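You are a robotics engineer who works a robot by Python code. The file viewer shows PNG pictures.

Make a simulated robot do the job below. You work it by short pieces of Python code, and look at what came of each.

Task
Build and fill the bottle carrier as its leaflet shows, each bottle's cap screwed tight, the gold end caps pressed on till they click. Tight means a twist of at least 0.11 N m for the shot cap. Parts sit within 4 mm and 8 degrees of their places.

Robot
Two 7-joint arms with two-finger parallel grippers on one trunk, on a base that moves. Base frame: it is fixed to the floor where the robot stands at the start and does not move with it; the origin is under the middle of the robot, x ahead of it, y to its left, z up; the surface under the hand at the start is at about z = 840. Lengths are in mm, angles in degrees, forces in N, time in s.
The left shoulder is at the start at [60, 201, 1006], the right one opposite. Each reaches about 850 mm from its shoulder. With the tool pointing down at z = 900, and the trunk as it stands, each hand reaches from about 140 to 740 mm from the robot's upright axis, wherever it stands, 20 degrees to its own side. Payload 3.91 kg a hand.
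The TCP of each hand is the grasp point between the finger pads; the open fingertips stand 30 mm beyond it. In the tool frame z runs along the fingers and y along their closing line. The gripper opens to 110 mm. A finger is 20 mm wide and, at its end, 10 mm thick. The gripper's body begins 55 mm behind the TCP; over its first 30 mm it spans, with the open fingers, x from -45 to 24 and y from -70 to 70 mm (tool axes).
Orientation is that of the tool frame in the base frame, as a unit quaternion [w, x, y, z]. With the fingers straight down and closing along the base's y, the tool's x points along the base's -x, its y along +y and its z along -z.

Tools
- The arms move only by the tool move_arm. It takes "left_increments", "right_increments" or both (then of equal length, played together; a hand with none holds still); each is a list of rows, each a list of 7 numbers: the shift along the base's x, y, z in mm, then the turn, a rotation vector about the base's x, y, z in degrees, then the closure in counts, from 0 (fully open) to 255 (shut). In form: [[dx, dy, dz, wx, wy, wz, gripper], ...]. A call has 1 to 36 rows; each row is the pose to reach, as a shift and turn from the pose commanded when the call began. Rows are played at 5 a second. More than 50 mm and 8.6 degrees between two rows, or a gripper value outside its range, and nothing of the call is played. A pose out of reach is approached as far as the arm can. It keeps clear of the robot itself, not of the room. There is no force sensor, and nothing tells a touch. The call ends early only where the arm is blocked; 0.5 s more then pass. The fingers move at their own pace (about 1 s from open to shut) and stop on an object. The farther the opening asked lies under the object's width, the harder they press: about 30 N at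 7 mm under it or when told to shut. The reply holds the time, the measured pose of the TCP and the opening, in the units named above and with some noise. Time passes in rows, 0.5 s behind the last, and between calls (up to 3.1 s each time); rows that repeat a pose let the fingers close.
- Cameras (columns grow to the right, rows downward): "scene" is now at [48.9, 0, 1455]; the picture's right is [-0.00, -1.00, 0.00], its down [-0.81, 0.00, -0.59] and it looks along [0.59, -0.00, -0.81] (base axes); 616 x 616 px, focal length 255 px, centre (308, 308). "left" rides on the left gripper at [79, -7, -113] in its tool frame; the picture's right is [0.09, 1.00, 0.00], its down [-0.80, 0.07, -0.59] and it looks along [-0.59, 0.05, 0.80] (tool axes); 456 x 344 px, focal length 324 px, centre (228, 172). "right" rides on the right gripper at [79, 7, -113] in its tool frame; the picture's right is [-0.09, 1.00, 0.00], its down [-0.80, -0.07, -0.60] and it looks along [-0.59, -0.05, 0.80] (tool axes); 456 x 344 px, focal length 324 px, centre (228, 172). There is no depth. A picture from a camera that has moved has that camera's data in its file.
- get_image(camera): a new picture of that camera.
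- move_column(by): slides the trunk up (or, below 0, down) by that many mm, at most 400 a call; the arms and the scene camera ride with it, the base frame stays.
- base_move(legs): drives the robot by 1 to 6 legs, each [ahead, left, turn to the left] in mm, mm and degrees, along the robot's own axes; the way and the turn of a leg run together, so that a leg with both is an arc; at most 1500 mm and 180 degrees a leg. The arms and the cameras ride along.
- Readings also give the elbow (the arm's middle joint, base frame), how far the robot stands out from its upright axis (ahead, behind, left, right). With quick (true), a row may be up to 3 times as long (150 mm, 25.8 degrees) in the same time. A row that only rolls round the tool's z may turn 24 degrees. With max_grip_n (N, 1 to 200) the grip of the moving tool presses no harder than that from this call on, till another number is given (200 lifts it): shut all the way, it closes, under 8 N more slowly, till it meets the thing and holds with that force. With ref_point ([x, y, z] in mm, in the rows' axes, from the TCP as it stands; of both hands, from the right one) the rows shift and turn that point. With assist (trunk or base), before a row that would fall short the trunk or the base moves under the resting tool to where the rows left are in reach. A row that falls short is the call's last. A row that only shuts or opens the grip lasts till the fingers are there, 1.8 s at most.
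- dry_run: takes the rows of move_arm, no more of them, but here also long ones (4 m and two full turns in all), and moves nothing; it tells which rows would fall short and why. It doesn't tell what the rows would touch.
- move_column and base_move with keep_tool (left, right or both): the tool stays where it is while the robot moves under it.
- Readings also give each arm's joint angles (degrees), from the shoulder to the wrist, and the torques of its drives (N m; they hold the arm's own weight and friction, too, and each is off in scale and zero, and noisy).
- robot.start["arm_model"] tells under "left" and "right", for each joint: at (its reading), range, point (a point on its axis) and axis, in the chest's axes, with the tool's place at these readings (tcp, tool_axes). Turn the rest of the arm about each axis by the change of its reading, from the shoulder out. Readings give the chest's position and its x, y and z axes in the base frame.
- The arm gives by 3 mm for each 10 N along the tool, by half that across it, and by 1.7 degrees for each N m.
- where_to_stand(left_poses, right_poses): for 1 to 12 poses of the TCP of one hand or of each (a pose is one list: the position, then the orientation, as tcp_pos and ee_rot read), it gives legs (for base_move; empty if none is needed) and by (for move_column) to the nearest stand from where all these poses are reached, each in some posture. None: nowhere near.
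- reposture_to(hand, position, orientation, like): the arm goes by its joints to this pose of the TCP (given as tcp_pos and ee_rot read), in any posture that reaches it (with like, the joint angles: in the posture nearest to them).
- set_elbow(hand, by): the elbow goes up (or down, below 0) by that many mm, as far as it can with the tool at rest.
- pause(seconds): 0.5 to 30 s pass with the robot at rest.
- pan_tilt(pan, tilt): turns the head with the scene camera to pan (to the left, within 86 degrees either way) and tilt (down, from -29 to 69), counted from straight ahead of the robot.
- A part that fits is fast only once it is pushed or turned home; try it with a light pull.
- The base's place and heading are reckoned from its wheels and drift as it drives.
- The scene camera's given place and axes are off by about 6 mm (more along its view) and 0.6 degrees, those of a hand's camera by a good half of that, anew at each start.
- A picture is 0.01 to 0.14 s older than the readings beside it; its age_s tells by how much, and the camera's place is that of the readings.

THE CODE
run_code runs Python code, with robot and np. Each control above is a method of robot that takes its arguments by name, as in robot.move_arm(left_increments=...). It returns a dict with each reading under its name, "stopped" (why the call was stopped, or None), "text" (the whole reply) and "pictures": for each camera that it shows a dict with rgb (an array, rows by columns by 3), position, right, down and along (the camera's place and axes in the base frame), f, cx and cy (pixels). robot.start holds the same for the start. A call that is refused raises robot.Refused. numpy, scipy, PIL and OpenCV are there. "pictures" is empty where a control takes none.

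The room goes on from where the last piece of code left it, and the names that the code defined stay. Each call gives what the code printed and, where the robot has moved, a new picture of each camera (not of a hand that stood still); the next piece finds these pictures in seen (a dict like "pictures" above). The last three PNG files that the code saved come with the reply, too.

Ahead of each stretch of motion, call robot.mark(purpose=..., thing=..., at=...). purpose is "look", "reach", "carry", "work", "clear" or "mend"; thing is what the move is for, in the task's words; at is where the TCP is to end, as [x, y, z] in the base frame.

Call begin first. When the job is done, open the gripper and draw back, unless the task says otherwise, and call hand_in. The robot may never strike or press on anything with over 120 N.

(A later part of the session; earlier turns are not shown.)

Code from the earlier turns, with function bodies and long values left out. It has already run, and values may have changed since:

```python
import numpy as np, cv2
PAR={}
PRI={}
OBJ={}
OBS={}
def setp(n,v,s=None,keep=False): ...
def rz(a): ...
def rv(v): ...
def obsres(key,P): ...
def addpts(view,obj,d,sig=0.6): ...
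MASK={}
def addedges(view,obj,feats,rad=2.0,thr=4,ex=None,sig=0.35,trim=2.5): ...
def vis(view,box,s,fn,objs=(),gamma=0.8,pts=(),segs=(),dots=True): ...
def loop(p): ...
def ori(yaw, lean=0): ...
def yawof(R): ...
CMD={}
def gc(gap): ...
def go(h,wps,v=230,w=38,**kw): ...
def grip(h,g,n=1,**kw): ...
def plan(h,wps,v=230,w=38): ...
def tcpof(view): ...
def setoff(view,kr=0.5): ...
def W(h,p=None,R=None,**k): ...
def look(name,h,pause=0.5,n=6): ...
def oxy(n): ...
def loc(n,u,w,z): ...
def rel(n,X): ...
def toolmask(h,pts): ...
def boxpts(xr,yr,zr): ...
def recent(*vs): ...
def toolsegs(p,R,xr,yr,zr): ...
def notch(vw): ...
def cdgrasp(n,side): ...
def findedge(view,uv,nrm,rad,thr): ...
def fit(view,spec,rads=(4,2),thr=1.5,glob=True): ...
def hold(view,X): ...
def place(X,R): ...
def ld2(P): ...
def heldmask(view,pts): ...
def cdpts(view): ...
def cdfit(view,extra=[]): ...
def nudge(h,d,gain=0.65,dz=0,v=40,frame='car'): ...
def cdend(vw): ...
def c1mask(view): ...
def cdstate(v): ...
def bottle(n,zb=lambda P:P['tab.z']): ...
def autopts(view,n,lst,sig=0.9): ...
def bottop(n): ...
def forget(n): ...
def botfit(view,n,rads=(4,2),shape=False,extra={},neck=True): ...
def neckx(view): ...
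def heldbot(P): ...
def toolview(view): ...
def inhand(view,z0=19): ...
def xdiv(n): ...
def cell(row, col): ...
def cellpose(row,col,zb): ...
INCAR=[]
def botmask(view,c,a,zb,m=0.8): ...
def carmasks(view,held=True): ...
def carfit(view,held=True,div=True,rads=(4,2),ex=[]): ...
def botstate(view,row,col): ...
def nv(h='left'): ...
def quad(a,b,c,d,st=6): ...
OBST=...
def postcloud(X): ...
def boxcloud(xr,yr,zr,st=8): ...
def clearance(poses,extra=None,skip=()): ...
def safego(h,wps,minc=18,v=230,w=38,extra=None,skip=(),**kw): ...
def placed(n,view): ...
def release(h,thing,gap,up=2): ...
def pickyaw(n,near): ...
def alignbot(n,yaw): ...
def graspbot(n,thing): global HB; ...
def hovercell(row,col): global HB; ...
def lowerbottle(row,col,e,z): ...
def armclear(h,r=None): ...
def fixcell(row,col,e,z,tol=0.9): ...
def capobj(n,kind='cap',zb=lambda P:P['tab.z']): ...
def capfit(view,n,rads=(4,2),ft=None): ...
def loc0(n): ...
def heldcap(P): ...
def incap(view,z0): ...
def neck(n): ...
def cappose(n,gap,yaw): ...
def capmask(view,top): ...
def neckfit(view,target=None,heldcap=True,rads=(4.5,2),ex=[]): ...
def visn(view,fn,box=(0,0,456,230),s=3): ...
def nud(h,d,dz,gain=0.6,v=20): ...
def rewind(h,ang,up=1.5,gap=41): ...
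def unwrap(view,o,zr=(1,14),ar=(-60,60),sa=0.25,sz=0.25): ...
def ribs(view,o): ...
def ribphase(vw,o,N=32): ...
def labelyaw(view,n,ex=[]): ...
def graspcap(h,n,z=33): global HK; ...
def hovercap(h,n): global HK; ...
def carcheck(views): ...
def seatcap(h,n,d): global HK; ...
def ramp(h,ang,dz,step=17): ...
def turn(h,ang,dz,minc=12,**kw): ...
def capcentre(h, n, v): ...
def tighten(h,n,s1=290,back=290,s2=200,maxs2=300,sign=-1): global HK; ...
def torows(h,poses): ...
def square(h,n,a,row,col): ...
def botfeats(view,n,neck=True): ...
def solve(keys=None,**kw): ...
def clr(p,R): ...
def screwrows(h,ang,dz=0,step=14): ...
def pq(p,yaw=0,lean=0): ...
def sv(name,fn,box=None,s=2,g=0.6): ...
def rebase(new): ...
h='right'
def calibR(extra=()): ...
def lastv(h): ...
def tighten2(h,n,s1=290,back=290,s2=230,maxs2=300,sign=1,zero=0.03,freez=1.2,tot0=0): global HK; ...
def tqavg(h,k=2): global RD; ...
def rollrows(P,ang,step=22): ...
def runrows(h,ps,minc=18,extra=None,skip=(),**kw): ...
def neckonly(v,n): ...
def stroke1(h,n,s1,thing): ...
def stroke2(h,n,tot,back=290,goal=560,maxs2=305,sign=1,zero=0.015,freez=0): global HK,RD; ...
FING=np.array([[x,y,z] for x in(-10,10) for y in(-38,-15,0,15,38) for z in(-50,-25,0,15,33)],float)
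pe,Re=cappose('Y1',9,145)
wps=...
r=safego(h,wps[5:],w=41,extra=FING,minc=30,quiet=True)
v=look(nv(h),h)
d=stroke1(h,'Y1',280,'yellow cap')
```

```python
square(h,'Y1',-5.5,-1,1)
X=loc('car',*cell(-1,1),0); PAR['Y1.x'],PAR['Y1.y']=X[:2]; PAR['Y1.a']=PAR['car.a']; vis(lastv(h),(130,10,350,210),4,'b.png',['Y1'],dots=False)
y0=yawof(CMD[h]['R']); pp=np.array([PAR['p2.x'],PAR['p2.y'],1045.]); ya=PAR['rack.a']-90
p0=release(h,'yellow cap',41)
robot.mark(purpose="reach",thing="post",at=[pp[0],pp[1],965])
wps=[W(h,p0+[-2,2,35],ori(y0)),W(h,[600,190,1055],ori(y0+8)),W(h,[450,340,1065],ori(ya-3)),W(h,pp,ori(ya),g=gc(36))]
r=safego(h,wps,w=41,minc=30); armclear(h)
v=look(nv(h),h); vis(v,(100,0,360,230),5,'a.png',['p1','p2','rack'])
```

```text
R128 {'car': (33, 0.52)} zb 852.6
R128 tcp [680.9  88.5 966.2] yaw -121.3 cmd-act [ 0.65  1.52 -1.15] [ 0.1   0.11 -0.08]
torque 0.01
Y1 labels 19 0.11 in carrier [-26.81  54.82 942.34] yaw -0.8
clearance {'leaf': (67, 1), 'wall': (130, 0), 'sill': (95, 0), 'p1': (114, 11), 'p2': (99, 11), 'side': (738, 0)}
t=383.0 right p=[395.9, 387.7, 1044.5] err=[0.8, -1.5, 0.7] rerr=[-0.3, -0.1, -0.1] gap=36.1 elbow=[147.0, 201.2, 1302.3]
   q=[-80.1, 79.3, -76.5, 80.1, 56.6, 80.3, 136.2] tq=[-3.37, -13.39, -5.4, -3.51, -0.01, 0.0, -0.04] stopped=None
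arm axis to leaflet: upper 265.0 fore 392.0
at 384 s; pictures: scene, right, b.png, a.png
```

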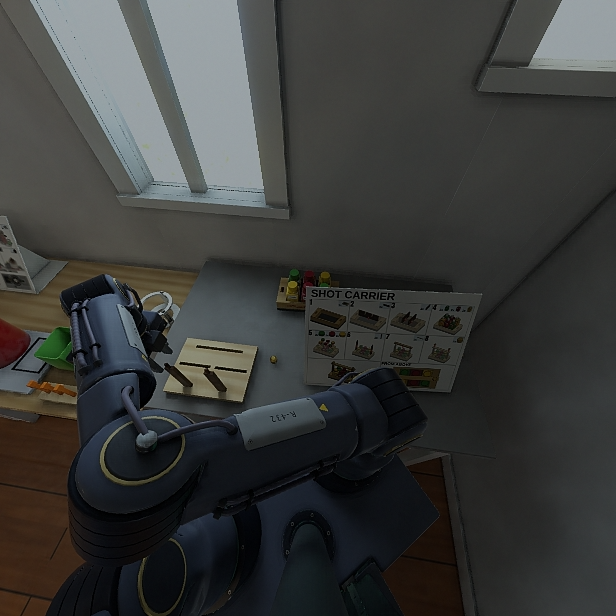

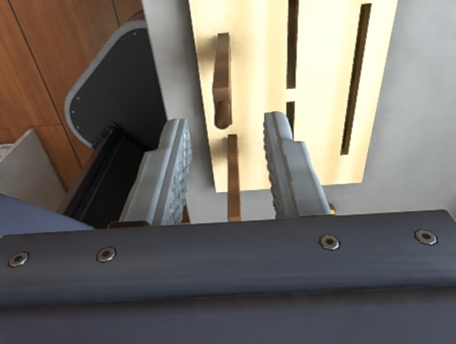

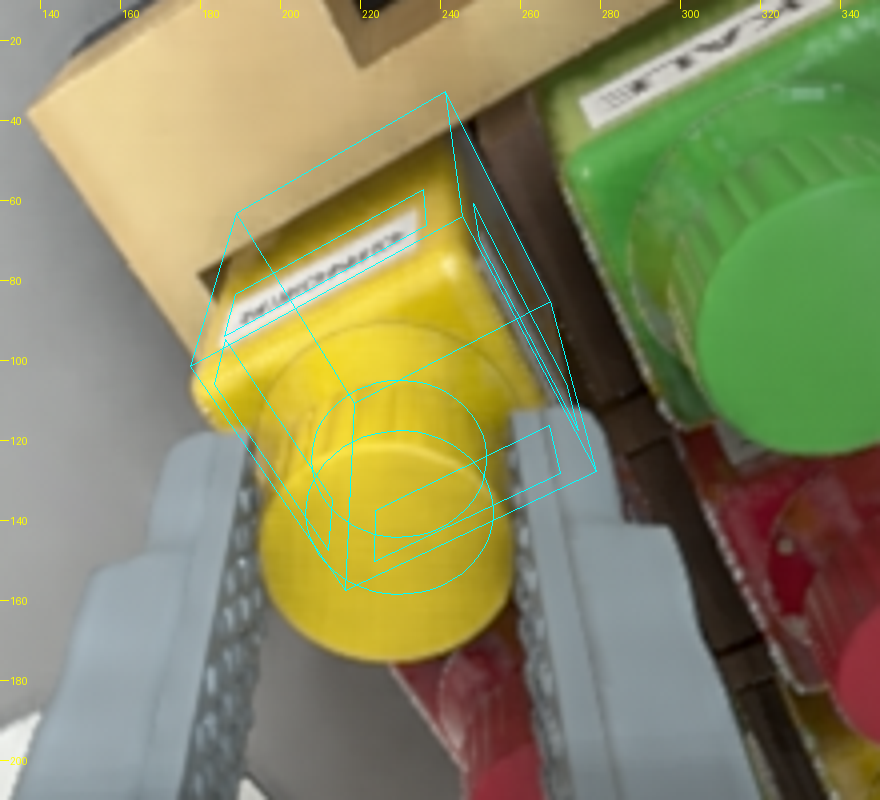

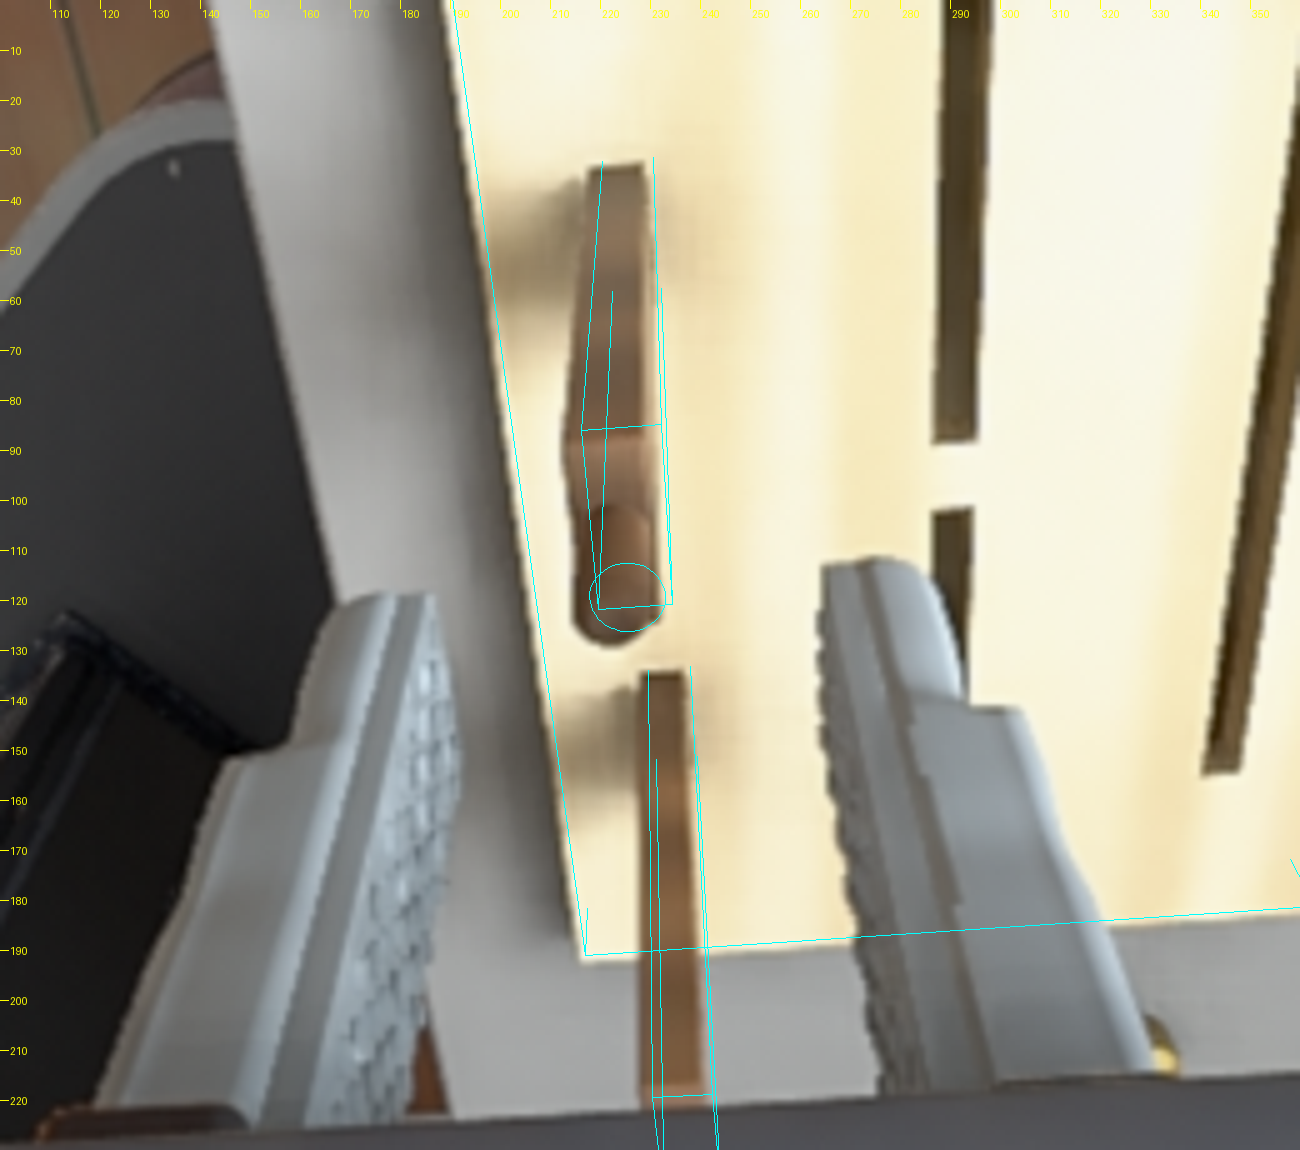

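```python
def postF(R,t,P):
    # t: shoulder centre, R columns: thickness, width, up
    a,b=P['post.du']/2,P['post.dw']/2; F={}
    for nm,(i,j) in dict(FL=(-1,1),FR=(-1,-1),BR=(1,-1),BL=(1,1)).items():
        F['t'+nm]=t+R@[i*a,j*b,0]; F['b'+nm]=t+R@[i*a,j*b,-P['post.L']]
    F['pc']=t+R@[0,0,P['post.ph']]; F['pin']=(F['pc'],P['post.pr']); F['pb']=(t,P['post.pr']); F['c']=t; F['bc']=t+R@[0,0,-P['post.L']]
    F['_e']=loop('t')+[('t'+k,'b'+k) for k in('FL','FR','BR','BL')]+loop('b')+['pin']; F['_R']=R
    return F
def postobj(n,zr=lambda P:P['rack.z']):
    def f(P):
        R=rz(P[n+'.a'])@rv(np.array([-P[n+'.lw'],P[n+'.lu'],0])); ft=np.array([P[n+'.x'],P[n+'.y'],zr(P)]); s=(P[n+'.z']-zr(P))/R[2,2]
        F=postF(R,ft+R[:,2]*s,P)
        for k in('FL','FR','BR','BL'): F['r'+k]=F['t'+k]-R[:,2]*(F['t'+k][2]-zr(P))/R[2,2]
        F['_e']=loop('t')+[('t'+k,'r'+k) for k in('FL','FR','BR','BL')]+loop('r')+['pin']; del F['_R']
        return F
    OBJ[n]=f
print(rv(np.array([0,10,0]))@[0,0,1],[(k,len(OBS[k])) for k in OBS if k[1] in('p1','p2')],{k:PRI[k] for k in PRI if k.startswith('post')})
setp('post.L',138,5)
for n,o in(('q1','p1'),('q2','p2')):
    for k,s in(('x',3),('y',3),('z',3)): setp(f'{n}.{k}',PAR[f'{o}.{k}'],s)
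    setp(n+'.a',PAR['rack.a'],2); setp(n+'.lu',0,1.5); setp(n+'.lw',0,1.5); postobj(n)
addpts(v,'q2',{'rFL':(217.5,33.5),'rBL':(228.7,32.5),'tFL':(212.5,88),'tBL':(229,87),'pc':(222.3,121.8),'tBR':(231.8,123.8)},0.8)
addpts(v,'q1',{'rFL':(228,134.3),'rBL':(236.3,134),'tFL':(228.2,217),'tBL':(240.2,216.5)},0.8)
solve([(v,'q1','p'),(v,'q2','p')],free=lambda m:m.startswith(('q1.','q2.')),it=6,verbose=False)
vis(v,(190,20,270,140),10,'a.png',['q2']); vis('S102',(150,340,250,410),12,'b.png',['q1','q2']); vis('L102',(0,110,80,210),9,'c.png',['q1','q2'])
print({k:round(float(PAR[k]),2) for k in PAR if k.startswith(('q1.','q2.'))})
```

```text
[0.17 0.   0.98] [(('L0', 'p1', 'p'), 7), (('S0', 'p1', 'p'), 7), (('L0', 'p2', 'p'), 6), (('S0', 'p2', 'p'), 7)] {'post.du': (10.0, 20), 'post.dw': (22.0, 20), 'post.ph': (20.0, 20), 'post.pr': (4.0, 20)}
{'q1.x': 375.15, 'q1.y': 288.77, 'q1.z': 982.64, 'q1.a': -9.98, 'q1.lu': 0.09, 'q1.lw': 0.71, 'q2.x': 392.45, 'q2.y': 387.39, 'q2.z': 982.63, 'q2.a': -10.19, 'q2.lu': 0.06, 'q2.lw': 0.1}
at 384 s; pictures: a.png, b.png, c.png
```

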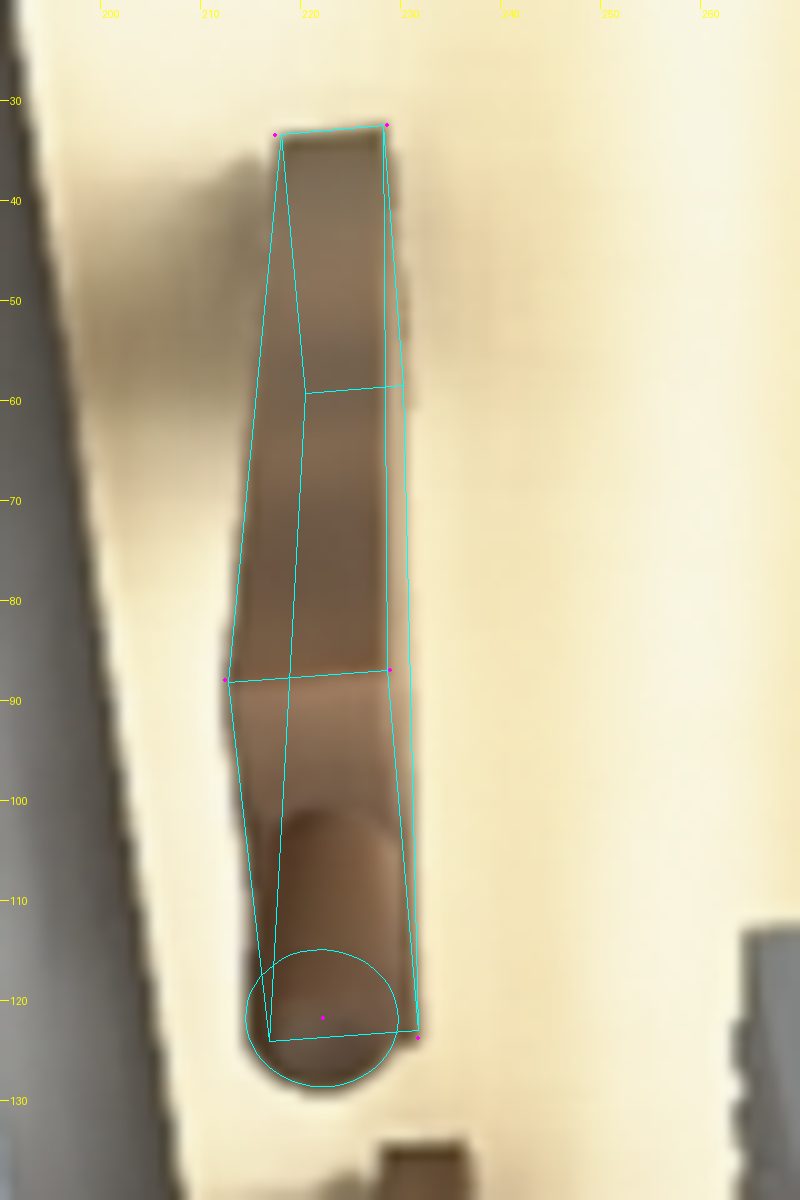

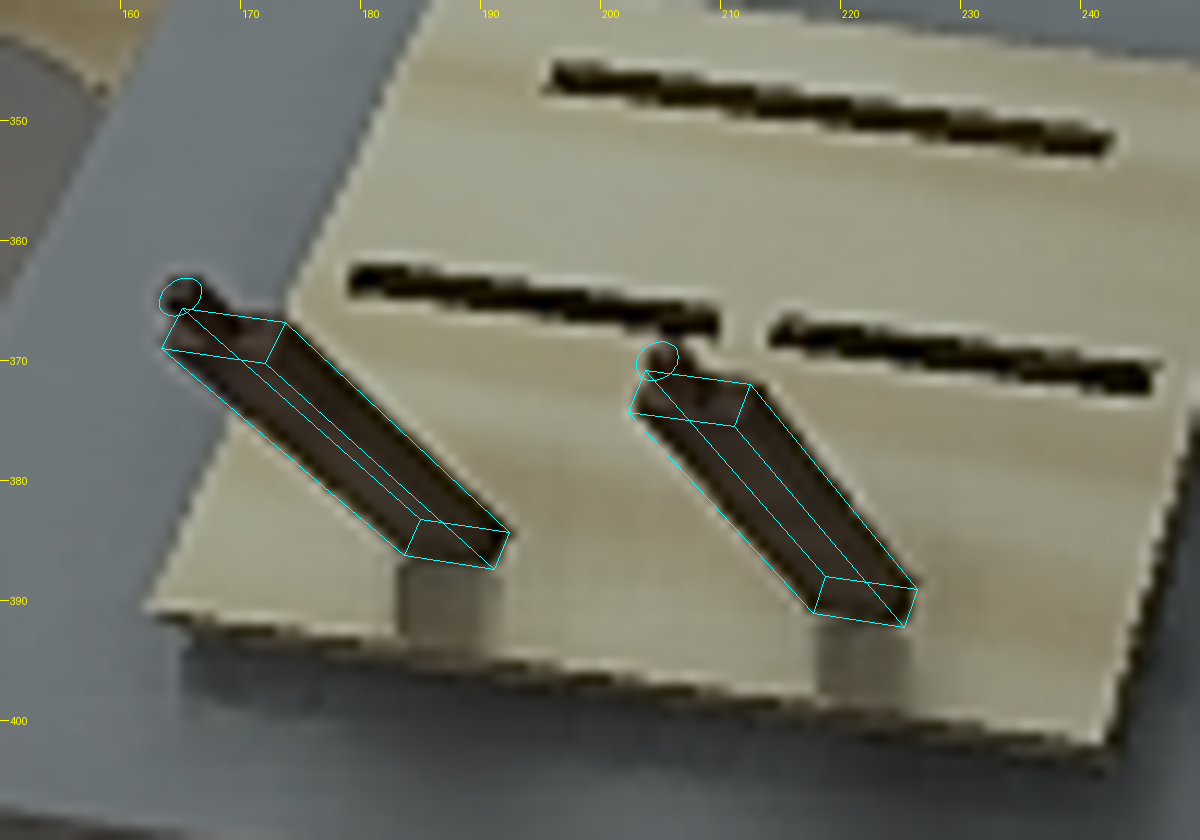

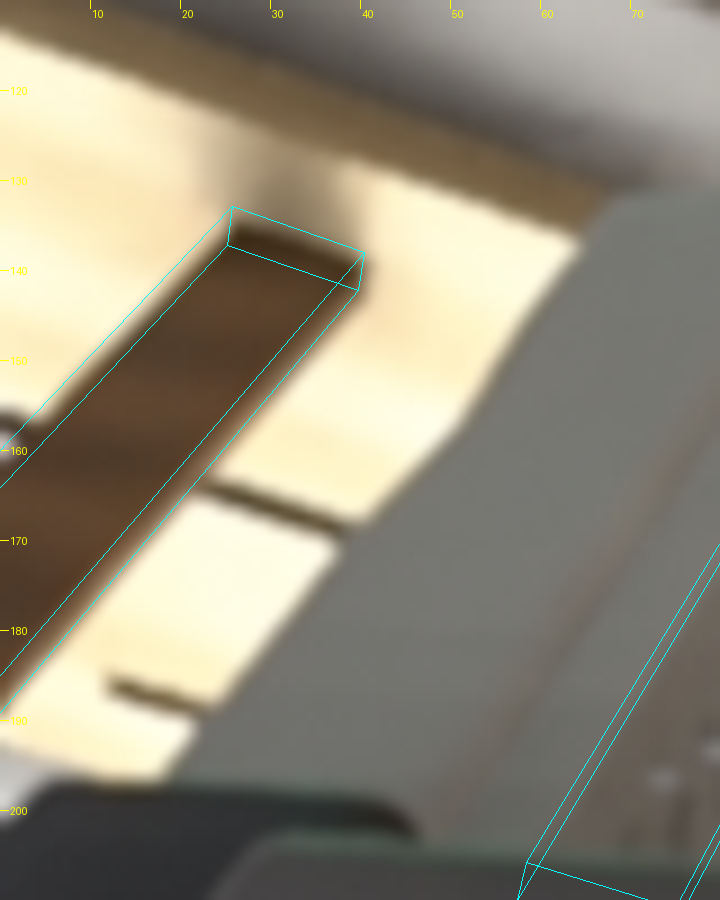

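```python
for k,s in(('post.du',0.5),('post.dw',0.7),('post.ph',1),('post.pr',0.4)): PRI[k]=(PAR[k],s)
for n in('q1','q2'): PRI[n+'.z']=(982.6,1.0); PRI[n+'.lu']=(0,0.6); PRI[n+'.lw']=(0,0.6); PRI[n+'.a']=(PAR['rack.a'],0.7)
for rad in(2,1.2):
    addedges(v,'q2',[('tFL','rFL'),('tBL','rBL'),('tFL','tBL'),('rFL','rBL'),[('tFL','tFR'),0,0.5],[('tBL','tBR'),0.5,1],['pin',-90,90]],rad=rad,thr=1.5)
    addedges(v,'q1',[('tFL','rFL'),('tBL','rBL'),('tFL','tBL'),('rFL','rBL')],rad=rad,thr=1.5)
    addedges(v,'rack',[('tFL','tFR'),('tFR','tBR'),('tBR','tBL')],rad=rad+1,thr=3,ex=[heldmask(v,[OBJ['q1'](PAR)[k] for k in('tFL','tBR','tFR','tBL','rFL','rBL')])])
    for n in('q1','q2'): addedges('S102',n,[('tFL','rFL'),('tBR','rBR'),('tBL','tBR'),('rFR','rBR')],rad=1.3,thr=2)
    ks=[k for k in OBS if k[1] in('q1','q2') or k in((v,'rack','e'),('S102','rack','e'),('S102','car','e'))]
    solve(ks,free=lambda m:m.startswith(('q1.','q2.',f'v.{v}.','v.S102.')) or m in('post.du','post.dw','post.ph','post.pr'),it=6,verbose=False)
print({k:(len(obsres(k,PAR)),np.median(np.abs(obsres(k,PAR))).round(2)) for k in ks})
print({k:round(float(PAR[k]),2) for k in PAR if k.startswith(('q1.','q2.','post.'))}); setoff(v)
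vis(v,(190,20,270,230),6,'a.png',['q2','q1','rack'])
```

```text
{('S102', 'rack', 'e'): (55, np.float64(0.17)), ('S102', 'car', 'e'): (8, np.float64(0.15)), ('R129', 'q2', 'p'): (12, np.float64(0.32)), ('R129', 'q1', 'p'): (8, np.float64(0.39)), ('R129', 'q2', 'e'): (62, np.float64(0.26)), ('R129', 'q1', 'e'): (33, np.float64(0.27)), ('R129', 'rack', 'e'): (33, np.float64(0.16)), ('S102', 'q1', 'e'): (13, np.float64(0.24)), ('S102', 'q2', 'e'): (17, np.float64(0.17))}
{'post.du': 9.46, 'post.dw': 22.4, 'post.ph': 19.25, 'post.pr': 4.17, 'post.L': 138.0, 'q1.x': 376.7, 'q1.y': 289.8, 'q1.z': 981.89, 'q1.a': -9.75, 'q1.lu': 0.1, 'q1.lw': 0.28, 'q2.x': 394.16, 'q2.y': 388.41, 'q2.z': 982.74, 'q2.a': -9.58, 'q2.lu': -0.1, 'q2.lw': -0.04}
R129 tcp [ 395.9  387.5 1043.3] yaw -100.06 cmd-act [-0.75  1.76  0.5 ] [0.19 0.36 0.06]
at 384 s; pictures: a.png
```

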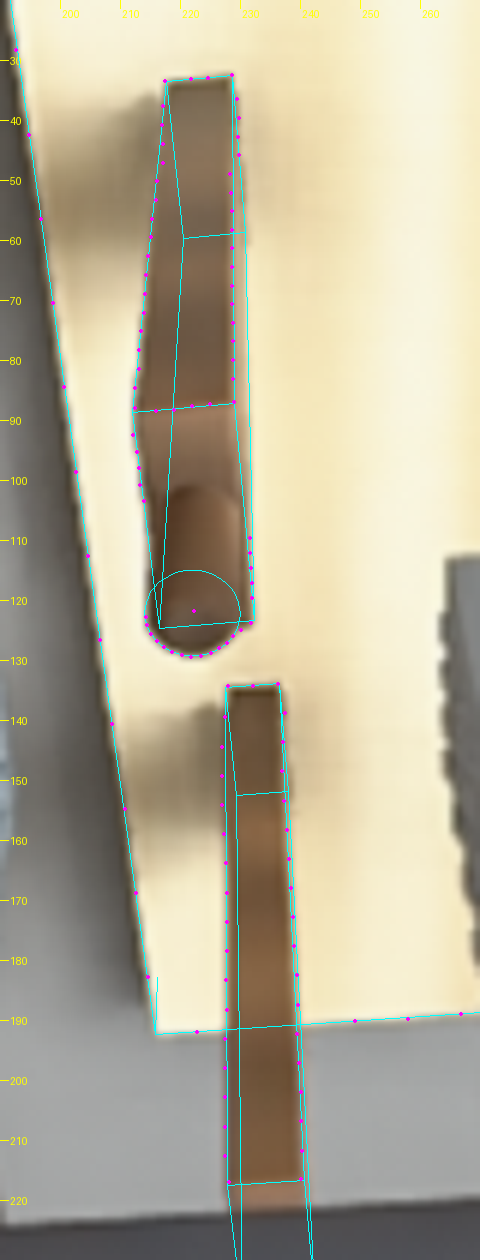

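```python
def graspost(h,n,z=963):
    F=OBJ[n](PAR); R=ori(PAR[n+'.a']-90); tg=np.array([F['c'][0],F['c'][1],z])
    go(h,[W(h,tg+[0,0,45],R,g=gc(26),v=130),W(h,tg,R,g=gc(20),v=90)],quiet=True)
    v=look(nv(h),h,pause=0)
    return v,tg
v,tg=graspost(h,'q2')
for rad in(3,1.5):
    addedges(v,'q2',[('tFL','rFL'),('tBL','rBL'),('rFL','rBL'),('tFL','tBL')],rad=rad,thr=1.5)
    addedges(v,'rack',[('tFL','tFR'),('tFR','tBR'),('tBR','tBL')],rad=rad+1,thr=3)
    solve([k for k in OBS if k[0]==v],free=lambda m:m.startswith(f'v.{v}.'),it=5,verbose=False)
setoff(v); e=tcpof(v)[0]-tg; print(e, e@rz(PAR['q2.a'])); vis(v,(150,20,300,230),5,'a.png',['q2','rack'])
```

```text
R130 tcp [392.9 388.4 964.6] yaw -99.86 cmd-act [ 0.27  1.68 -1.08] [-0.01  0.28  0.25]
[-1.02  0.08  1.58] [-1.02 -0.09  1.58]
at 386 s; pictures: scene, right, a.png
```

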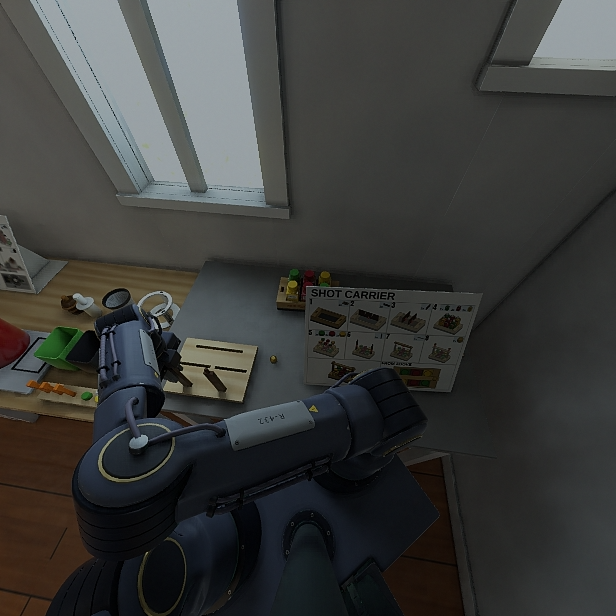

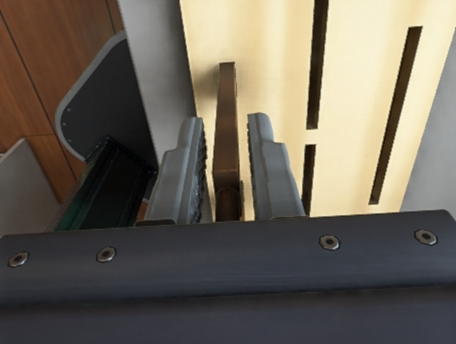

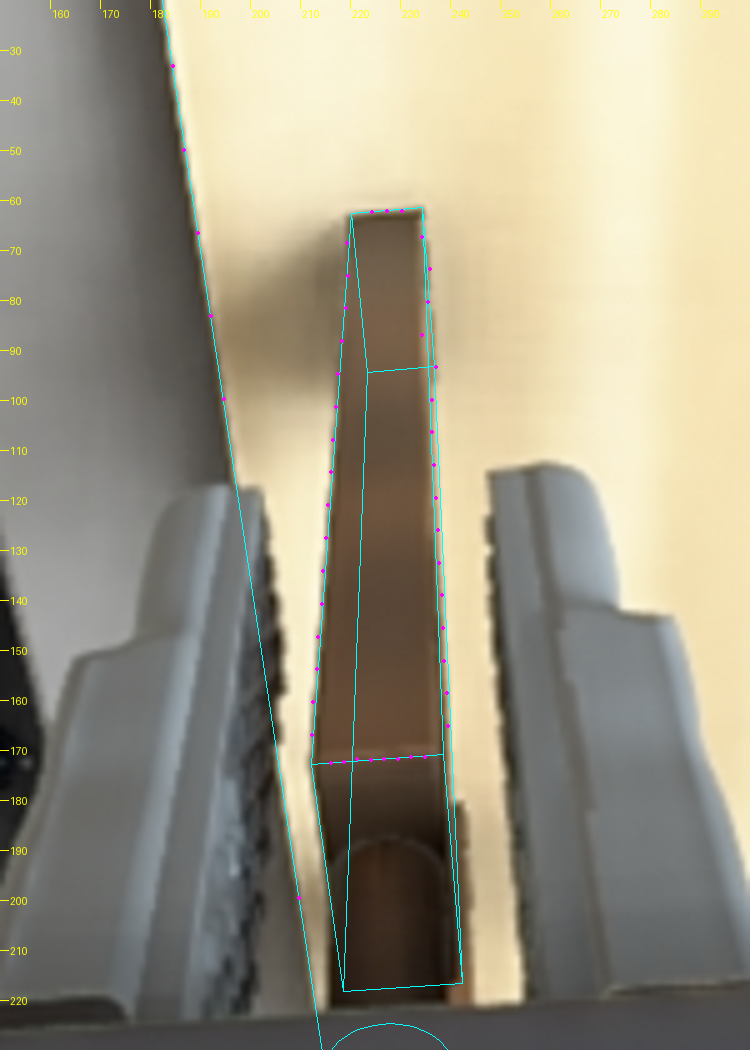

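```python
r=grip(h,255,max_grip_n=200)
v=look(nv(h),h,pause=0)
def fitrackpost(v,n):
    for k in('x','y','lu','lw','a'): PRI[f'{n}.{k}']=(PAR[f'{n}.{k}'],dict(x=0.7,y=0.7,lu=0.8,lw=0.4,a=1)[k])
    PRI[n+'.z']=(PAR[n+'.z'],0.3)
    for rad in(3,1.5):
        addedges(v,n,[[('tFL','rFL'),0.6,1],[('tBL','rBL'),0.6,1],('rFL','rBL'),('tFL','tBL')],rad=rad,thr=1.5)
        addedges(v,'rack',[('tFL','tFR'),('tFR','tBR'),('tBR','tBL')],rad=rad+1,thr=3)
        solve([k for k in OBS if k[0]==v],free=lambda m:m.startswith((f'v.{v}.',n+'.')),it=5,verbose=False)
    setoff(v); p,R=tcpof(v); F=OBJ[n](PAR); c=R.T@(F['c']-p); ax=R.T@(F['c']-F['bc']); ax/=np.linalg.norm(ax)
    print('shoulder in tool',c,'axis',np.degrees(ax[:2]),{k:round(float(PAR[k]),2) for k in PAR if k.startswith(n+'.')}); return c,ax
c_,ax_=fitrackpost(v,'q2'); vis(v,(170,20,290,230),5,'a.png',['q2','rack'])
```

```text
t=386.2 right p=[393.4, 388.1, 964.9] err=[0.2, -2.0, 1.4] rerr=[-0.0, -0.3, -0.4] gap=9.3 elbow=[146.7, 219.2, 1267.5]
   q=[-78.8, 85.2, -70.7, 83.9, 61.9, 71.4, 133.4] tq=[-2.83, -12.57, -5.2, -2.24, -0.01, 0.21, 0.02] stopped=None
R131 tcp [393.5 387.7 964.5] yaw -99.88 cmd-act [-0.36  2.38 -1.03] [-0.01  0.24  0.28]
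shoulder in tool [  0.27   1.22 -18.25] axis [0.05 0.28] {'q2.x': 394.15, 'q2.y': 388.16, 'q2.z': 982.78, 'q2.a': -9.76, 'q2.lu': 0.33, 'q2.lw': -0.14}
at 386 s; pictures: scene, right, a.png
```

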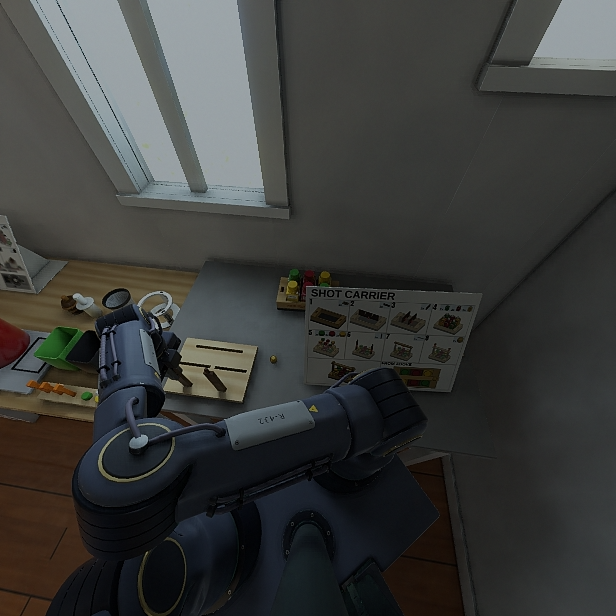

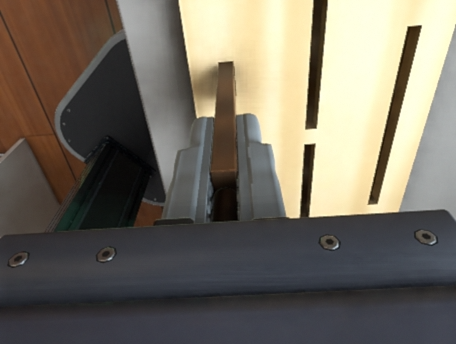

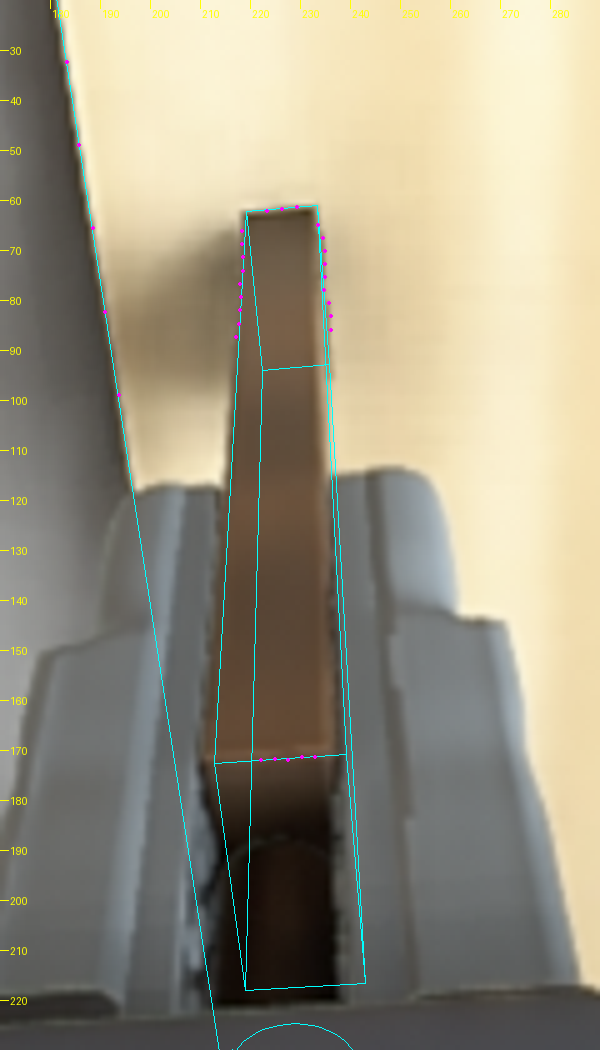

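```python
sl=loc('car',0,-93.05,PAR['car.z'] if 'car.z' in PAR else 884.9); print(sl,{k:round(float(PAR[k]),2) for k in PAR if k.startswith('car.')})
robot.mark(purpose="carry",thing="post",at=[float(sl[0]),float(sl[1]),972])
p0=CMD[h]['p'].copy()
r=go(h,[dict(p=p0+[0,0,18],v=50),dict(p=p0+[4,-2,60],v=150)],quiet=True)
v=look(nv(h),h,pause=0)
def heldpost(P):
    R=np.array([[0,1,0],[1,0,0],[0,0,-1.]])  # thickness along tool y, width along tool x, up = -z
    R=rv(np.array([-P['PH.ty'],P['PH.tx'],0]))@R
    F=postF(R,np.array([P['PH.x'],P['PH.y'],P['PH.z']]),P); del F['_R']; return F
OBJ['PH']=heldpost
def inpost(v,c,ax,rads=(4,2,1.2),fn='a.png',freeL=False):
    n=toolview(v)
    setp('PH.x',c[0],0.3); setp('PH.y',0,0.7); setp('PH.z',c[2],0.5); setp('PH.tx',-np.degrees(ax[0]),0.2); setp('PH.ty',0,0.6)
    MASK[n]=[]
    for rad in rads:
        addedges(n,'PH',[[('tFL','bFL'),0.42,0.98],[('tBL','bBL'),0.42,0.98],('bFL','bBL'),('tFL','tBL')],rad=rad,thr=1.5)
        solve([(n,'PH','e')],free=lambda m:m.startswith('PH.') or (freeL and m=='post.L'),it=5,verbose=False)
    r=obsres((n,'PH','e'),PAR); F=OBJ['PH'](PAR); print('post in hand',len(r),np.median(np.abs(r)).round(2),'shoulder',F['c'],'foot',F['bc'],'L',round(PAR['post.L'],1))
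    vis(n,(190,40,270,190),8,fn,['PH']); return F['bc']
PB=inpost(v,c_,ax_,rads=(6,3,1.5),freeL=True)
```

```text
[691.05 -59.45 885.19] {'car.x': 702.32, 'car.y': 32.92, 'car.a': -6.96, 'car.z': 885.19, 'car.zf': 851.83, 'car.U': 113.09, 'car.W': 211.97, 'car.u': 96.73, 'car.w': 149.33, 'car.su': 24.61, 'car.sw': 10.53, 'car.s': 93.08, 'car.zb': 852.6}
post in hand 43 0.2 shoulder [  0.27   0.2  -18.25] foot [  0.14   0.39 118.36] L 136.6
at 388 s; pictures: scene, right, a.png
```

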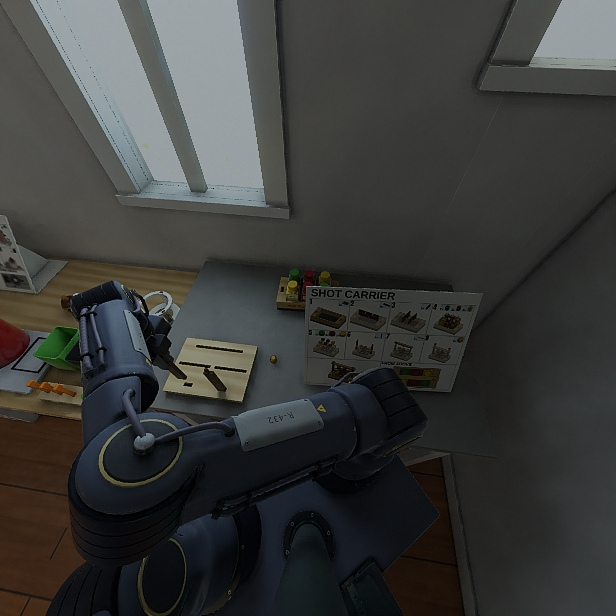

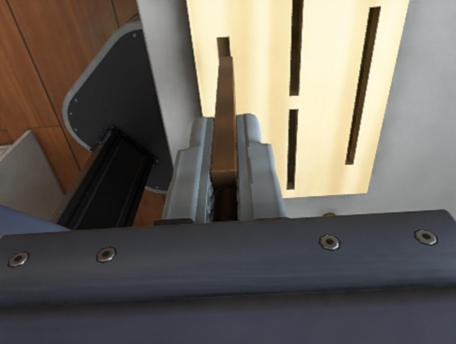

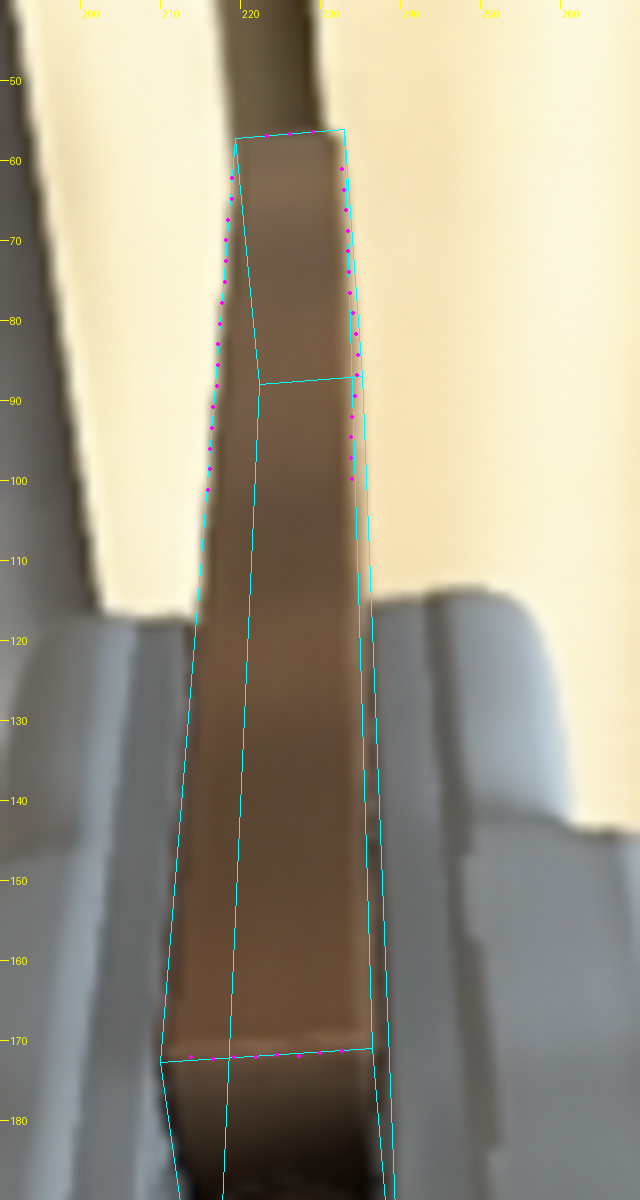

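```python
for rad in(3,1.5):
    addedges(v,'rack',[('tFL','tFR'),('tFR','tBR'),('tBR','tBL')],rad=rad+1,thr=3)
    solve([(v,'rack','e')],free=lambda m:m.startswith(f'v.{v}.'),it=5,verbose=False)
F=OBJ['q2'](PAR); vis(v,(205,25,245,70),20,'a.png',segs=[[F[a],F[b]] for a,b in loop('r')],dots=False); vis('R131',(205,45,245,90),20,'b.png',dots=False); setoff(v)
def postpose(side,gap,yaw=None):
    R=ori(PAR['car.a'] if yaw is None else yaw); return loc('car',0,side*PAR['car.s'],PAR['car.z']+gap)-R@PB,R
pe,Re=postpose(-1,9)
POSTX=np.array([[x,y,z] for x in(-11,11) for y in(-15,0,15) for z in range(-40,125,10)],float)
wps=[W(h,[470,330,1075],ori(-80)),W(h,[620,160,1105],ori(-42)),W(h,[682,0,1110],ori(-14)),W(h,pe+[0,-1,70],Re),W(h,pe,Re,v=130)]
ps=plan(h,wps,230,41); print(len(ps),clearance(ps,POSTX,skip=('p2',))); print(robot.dry_run(right_increments=torows(h,ps))['text'])
print(np.round([np.r_[rel('car',p+R@PB)] for p,R,g in ps],0))
```

```text
R132 tcp [ 396.4  386.  1024.6] yaw -99.84 cmd-act [ 0.81  2.11 -1.15] [0.06 0.22 0.23]
clearance {'leaf': (50, 16), 'wall': (112, 13), 'sill': (113, 11), 'p1': (73, 1), 'side': (593, 13)}
17 50
every row is in reach
[[-335.  310.  912.]
 [-305.  292.  931.]
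 [-273.  273.  951.]
 [-239.  245.  960.]
 [-206.  216.  966.]
 [-172.  186.  972.]
 [-139.  156.  978.]
 [-105.  126.  984.]
 [ -81.   89.  986.]
 [ -59.   49.  988.]
 [ -38.    9.  989.]
 [ -17.  -31.  990.]
 [  -5.  -71.  973.]
 [   0.  -92.  951.]
 [   0.  -91.  925.]
 [   0.  -91.  902.]
 [   0.  -91.  893.]]
at 388 s; pictures: scene, a.png, b.png
```

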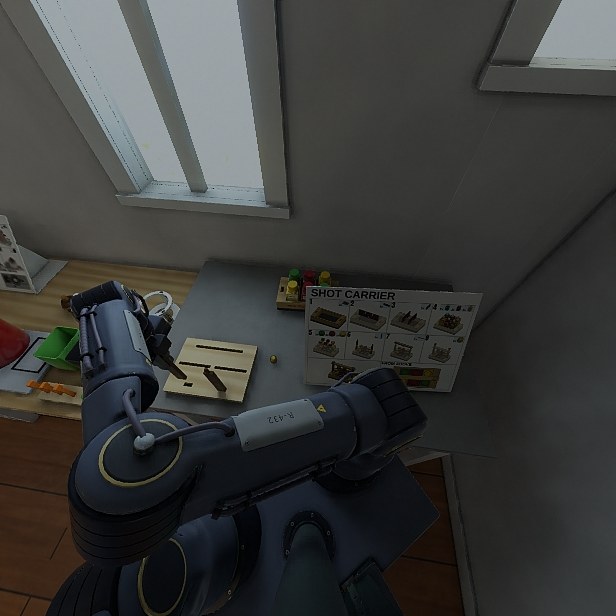

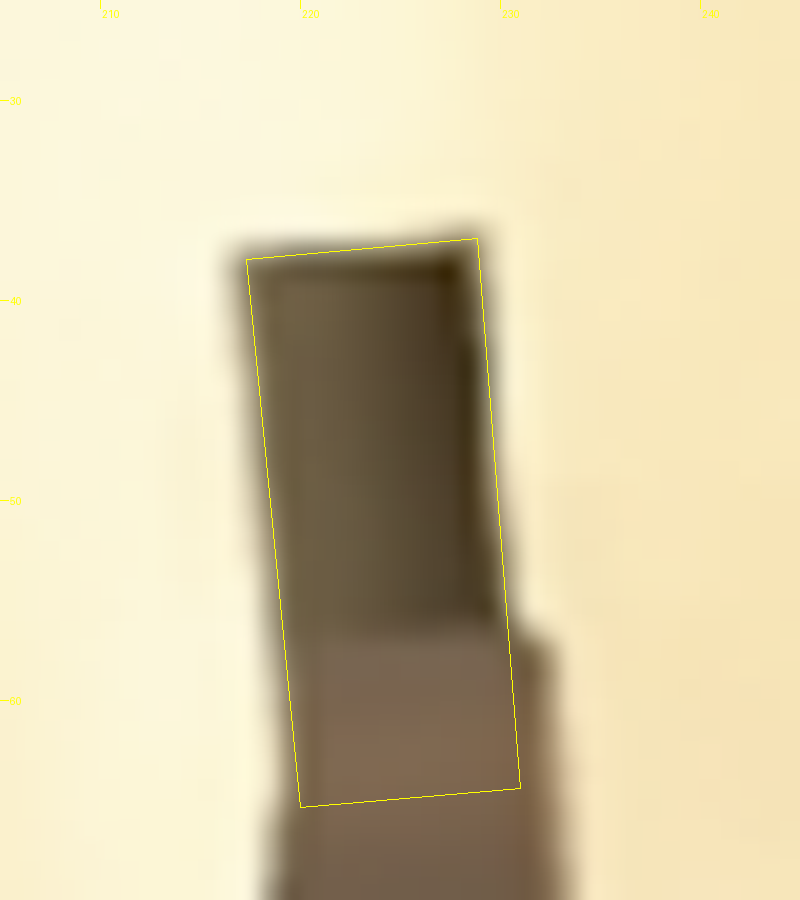

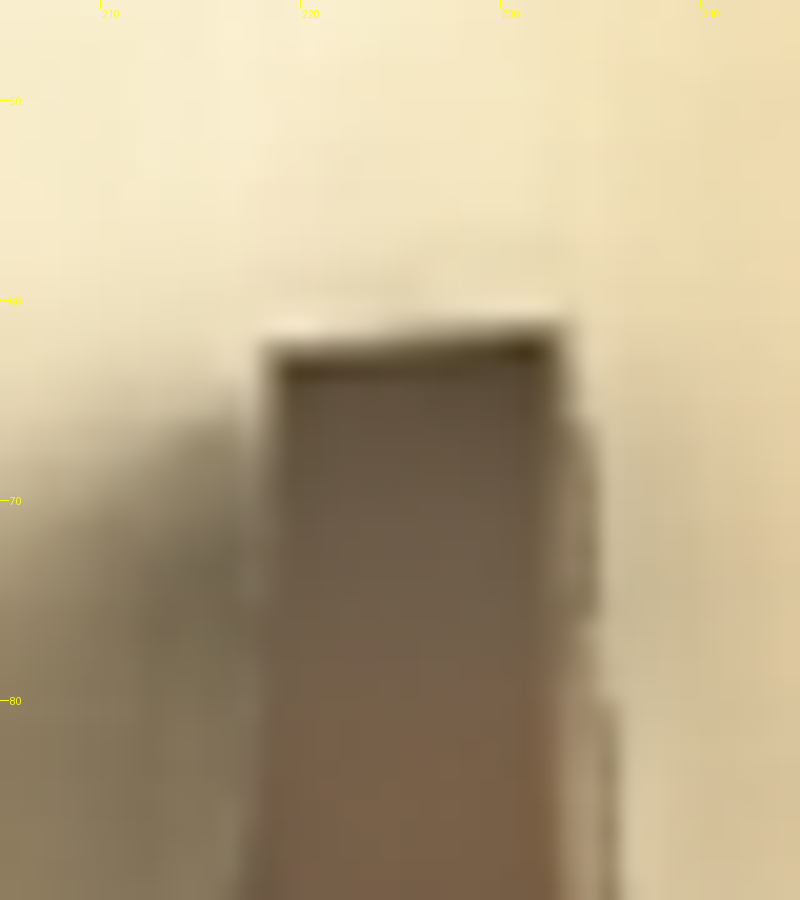

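```python
PB=np.array([-0.3,0.39,119.8]); PAR['post.L']=138.0
pe,Re=postpose(-1,8)
wps=[W(h,[470,330,1075],ori(-80)),W(h,[620,160,1105],ori(-42)),W(h,[684,-5,1112],ori(-14)),W(h,pe+[0,-2,70],Re),W(h,pe+[0,-0.5,25],Re,v=150),W(h,pe,Re,v=80)]
r=safego(h,wps,w=41,extra=POSTX,skip=('p2',),minc=30); armclear(h); del OBST['p2']
v=look(nv(h),h)
def postmask(v,pad=1.5):
    p,R=tcpof(v); return heldmask(v,np.array([[x+PB[0],y+PB[1],z] for x in(-11.2,11.2) for y in(-4.7-pad*0,4.7+pad*0) for z in(-18,PB[2])])@R.T+p)
vis(v,(100,0,360,200),5,'a.png',['car'])
```

```text
clearance {'leaf': (50, 17), 'wall': (112, 14), 'sill': (113, 11), 'p1': (73, 1), 'side': (593, 14)}
t=392.1 right p=[690.2, -56.8, 1012.6] err=[-1.3, 0.9, 0.8] rerr=[-0.0, -0.1, -0.1] gap=9.3 elbow=[438.4, 17.6, 1387.0]
   q=[-17.7, 42.6, -64.4, 90.5, 25.6, 57.2, -10.5] tq=[-4.72, -9.23, -2.91, -4.81, 0.01, 0.13, 0.05] stopped=None
arm axis to leaflet: upper 247.0 fore 183.0
at 393 s; pictures: scene, right, a.png
```

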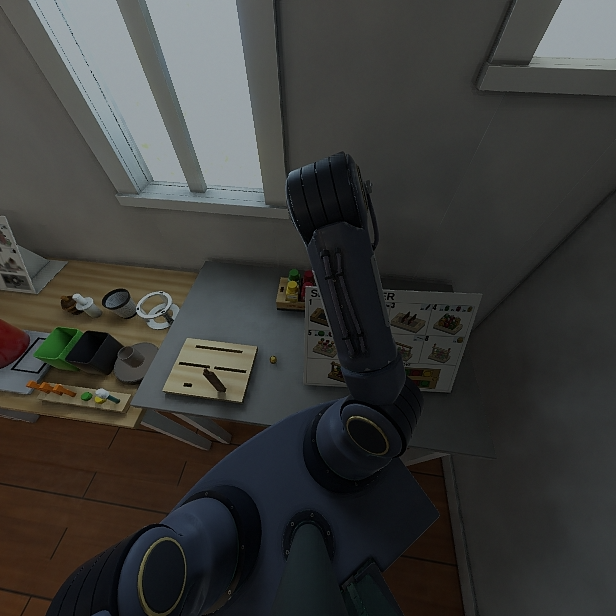

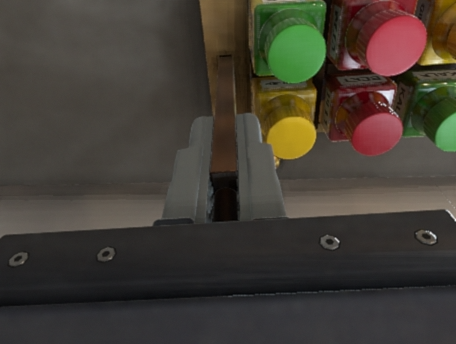

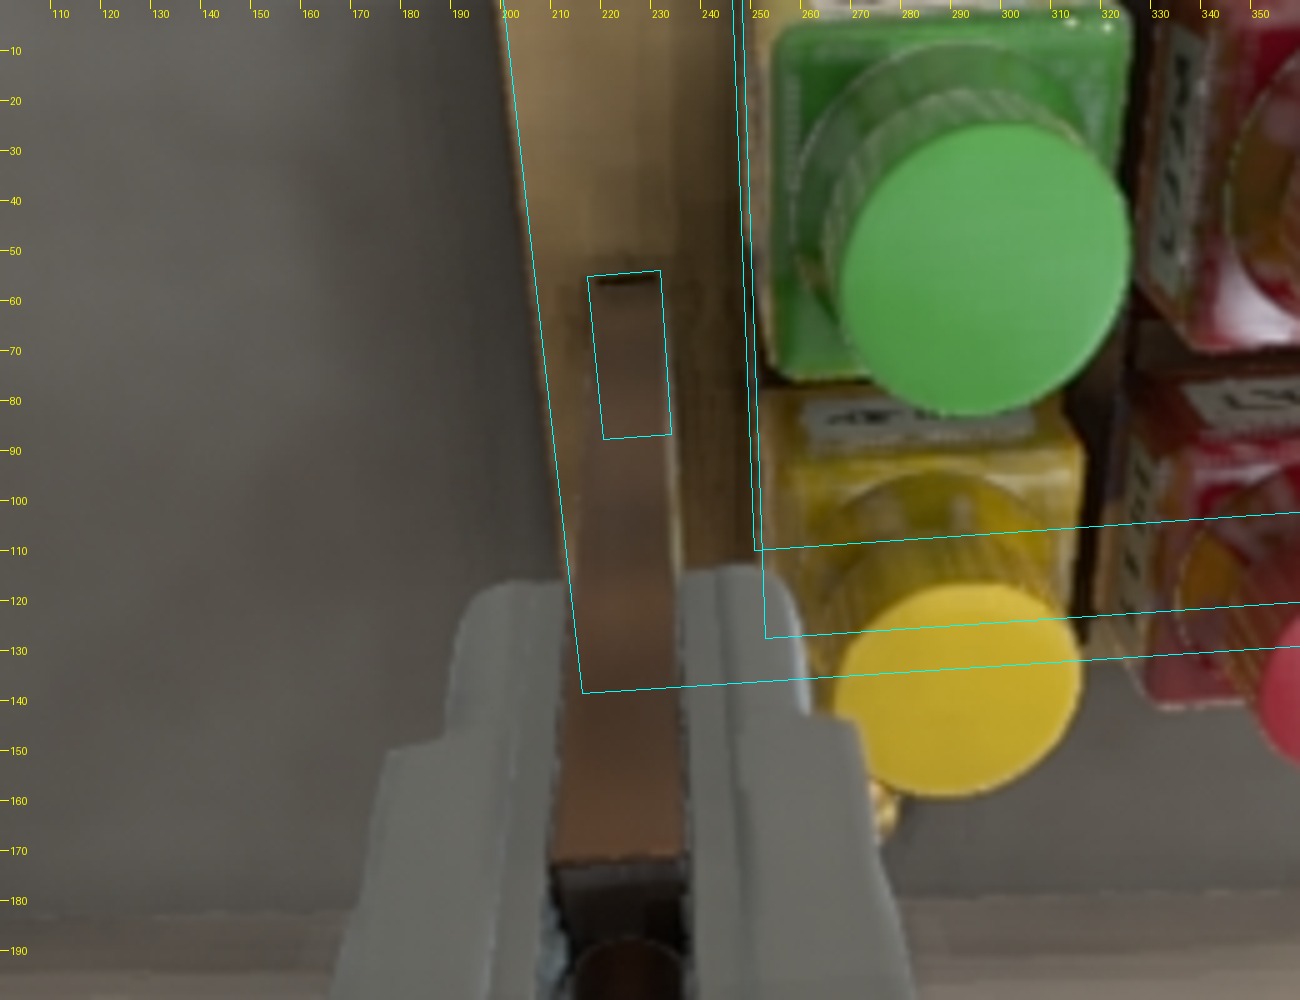

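```python
def slotfit(v,side,fn='a.png',rads=(2.5,1.3),slot=True):
    s='r' if side<0 else 'l'; e='R' if side<0 else 'L'
    for rad in rads:
        bm=sum([botmask(v,oxy(n),PAR[n+'.a'],PAR['car.zb'],2.5)+[capmask(v,neck(n)+[0,0,2.5])] for n in INCAR],[])
        addedges(v,'car',loop('o'),rad=rad,thr=1.5,ex=bm+[postmask(v)]); keep=list(OBS[(v,'car','e')])
        if slot:
            OBJ['slot']=OBJ['car']; M=MASK.get(v); addedges(v,'slot',[(s+'FL',s+'FR')],rad=1.3,thr=1.5)
        solve([k for k in OBS if k[0]==v and k[1] in('car','slot')],free=lambda m:m.startswith(f'v.{v}.'),it=5,verbose=False)
    print({k[1]:(len(obsres(k,PAR)),np.median(np.abs(obsres(k,PAR))).round(2)) for k in OBS if k[0]==v and len(OBS[k])}); setoff(v)
    p,R=tcpof(v); d=rel('car',p+R@PB)-[0,side*PAR['car.s'],PAR['car.z']]; ax=rz(-PAR['car.a'])@R@[0,0,-1]
    print('foot - slot (u,w,z)',d,'lean u,w',np.degrees(ax[:2]),'yaw',(yawof(R)-PAR['car.a']+90)%180-90)
    F=OBJ['PH'](PAR); o=PB-F['bc']; G={k:p+R@(F[k]+o) for k in('bFL','bBL','tFL','tBL')}
    im=vis(v,(190,30,260,110),14,fn,['car'],gamma=0.55,pts=[G['bFL'],G['bBL']]); return d
d=slotfit(v,-1)
vis(v,(190,30,260,110),14,'b.png',gamma=0.55,dots=False)
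```

```text
{'car': (12, np.float64(0.2)), 'slot': (3, np.float64(0.26))}
R133 tcp [ 689.2  -57.5 1012.1] yaw -6.64 cmd-act [ 2.35 -0.17 -0.24] [ 0.08  0.2  -0.11]
foot - slot (u,w,z) [-1.88  2.    7.1 ] lean u,w [0.03 0.03] yaw 0.31611149113570036
at 393 s; pictures: a.png, b.png
```

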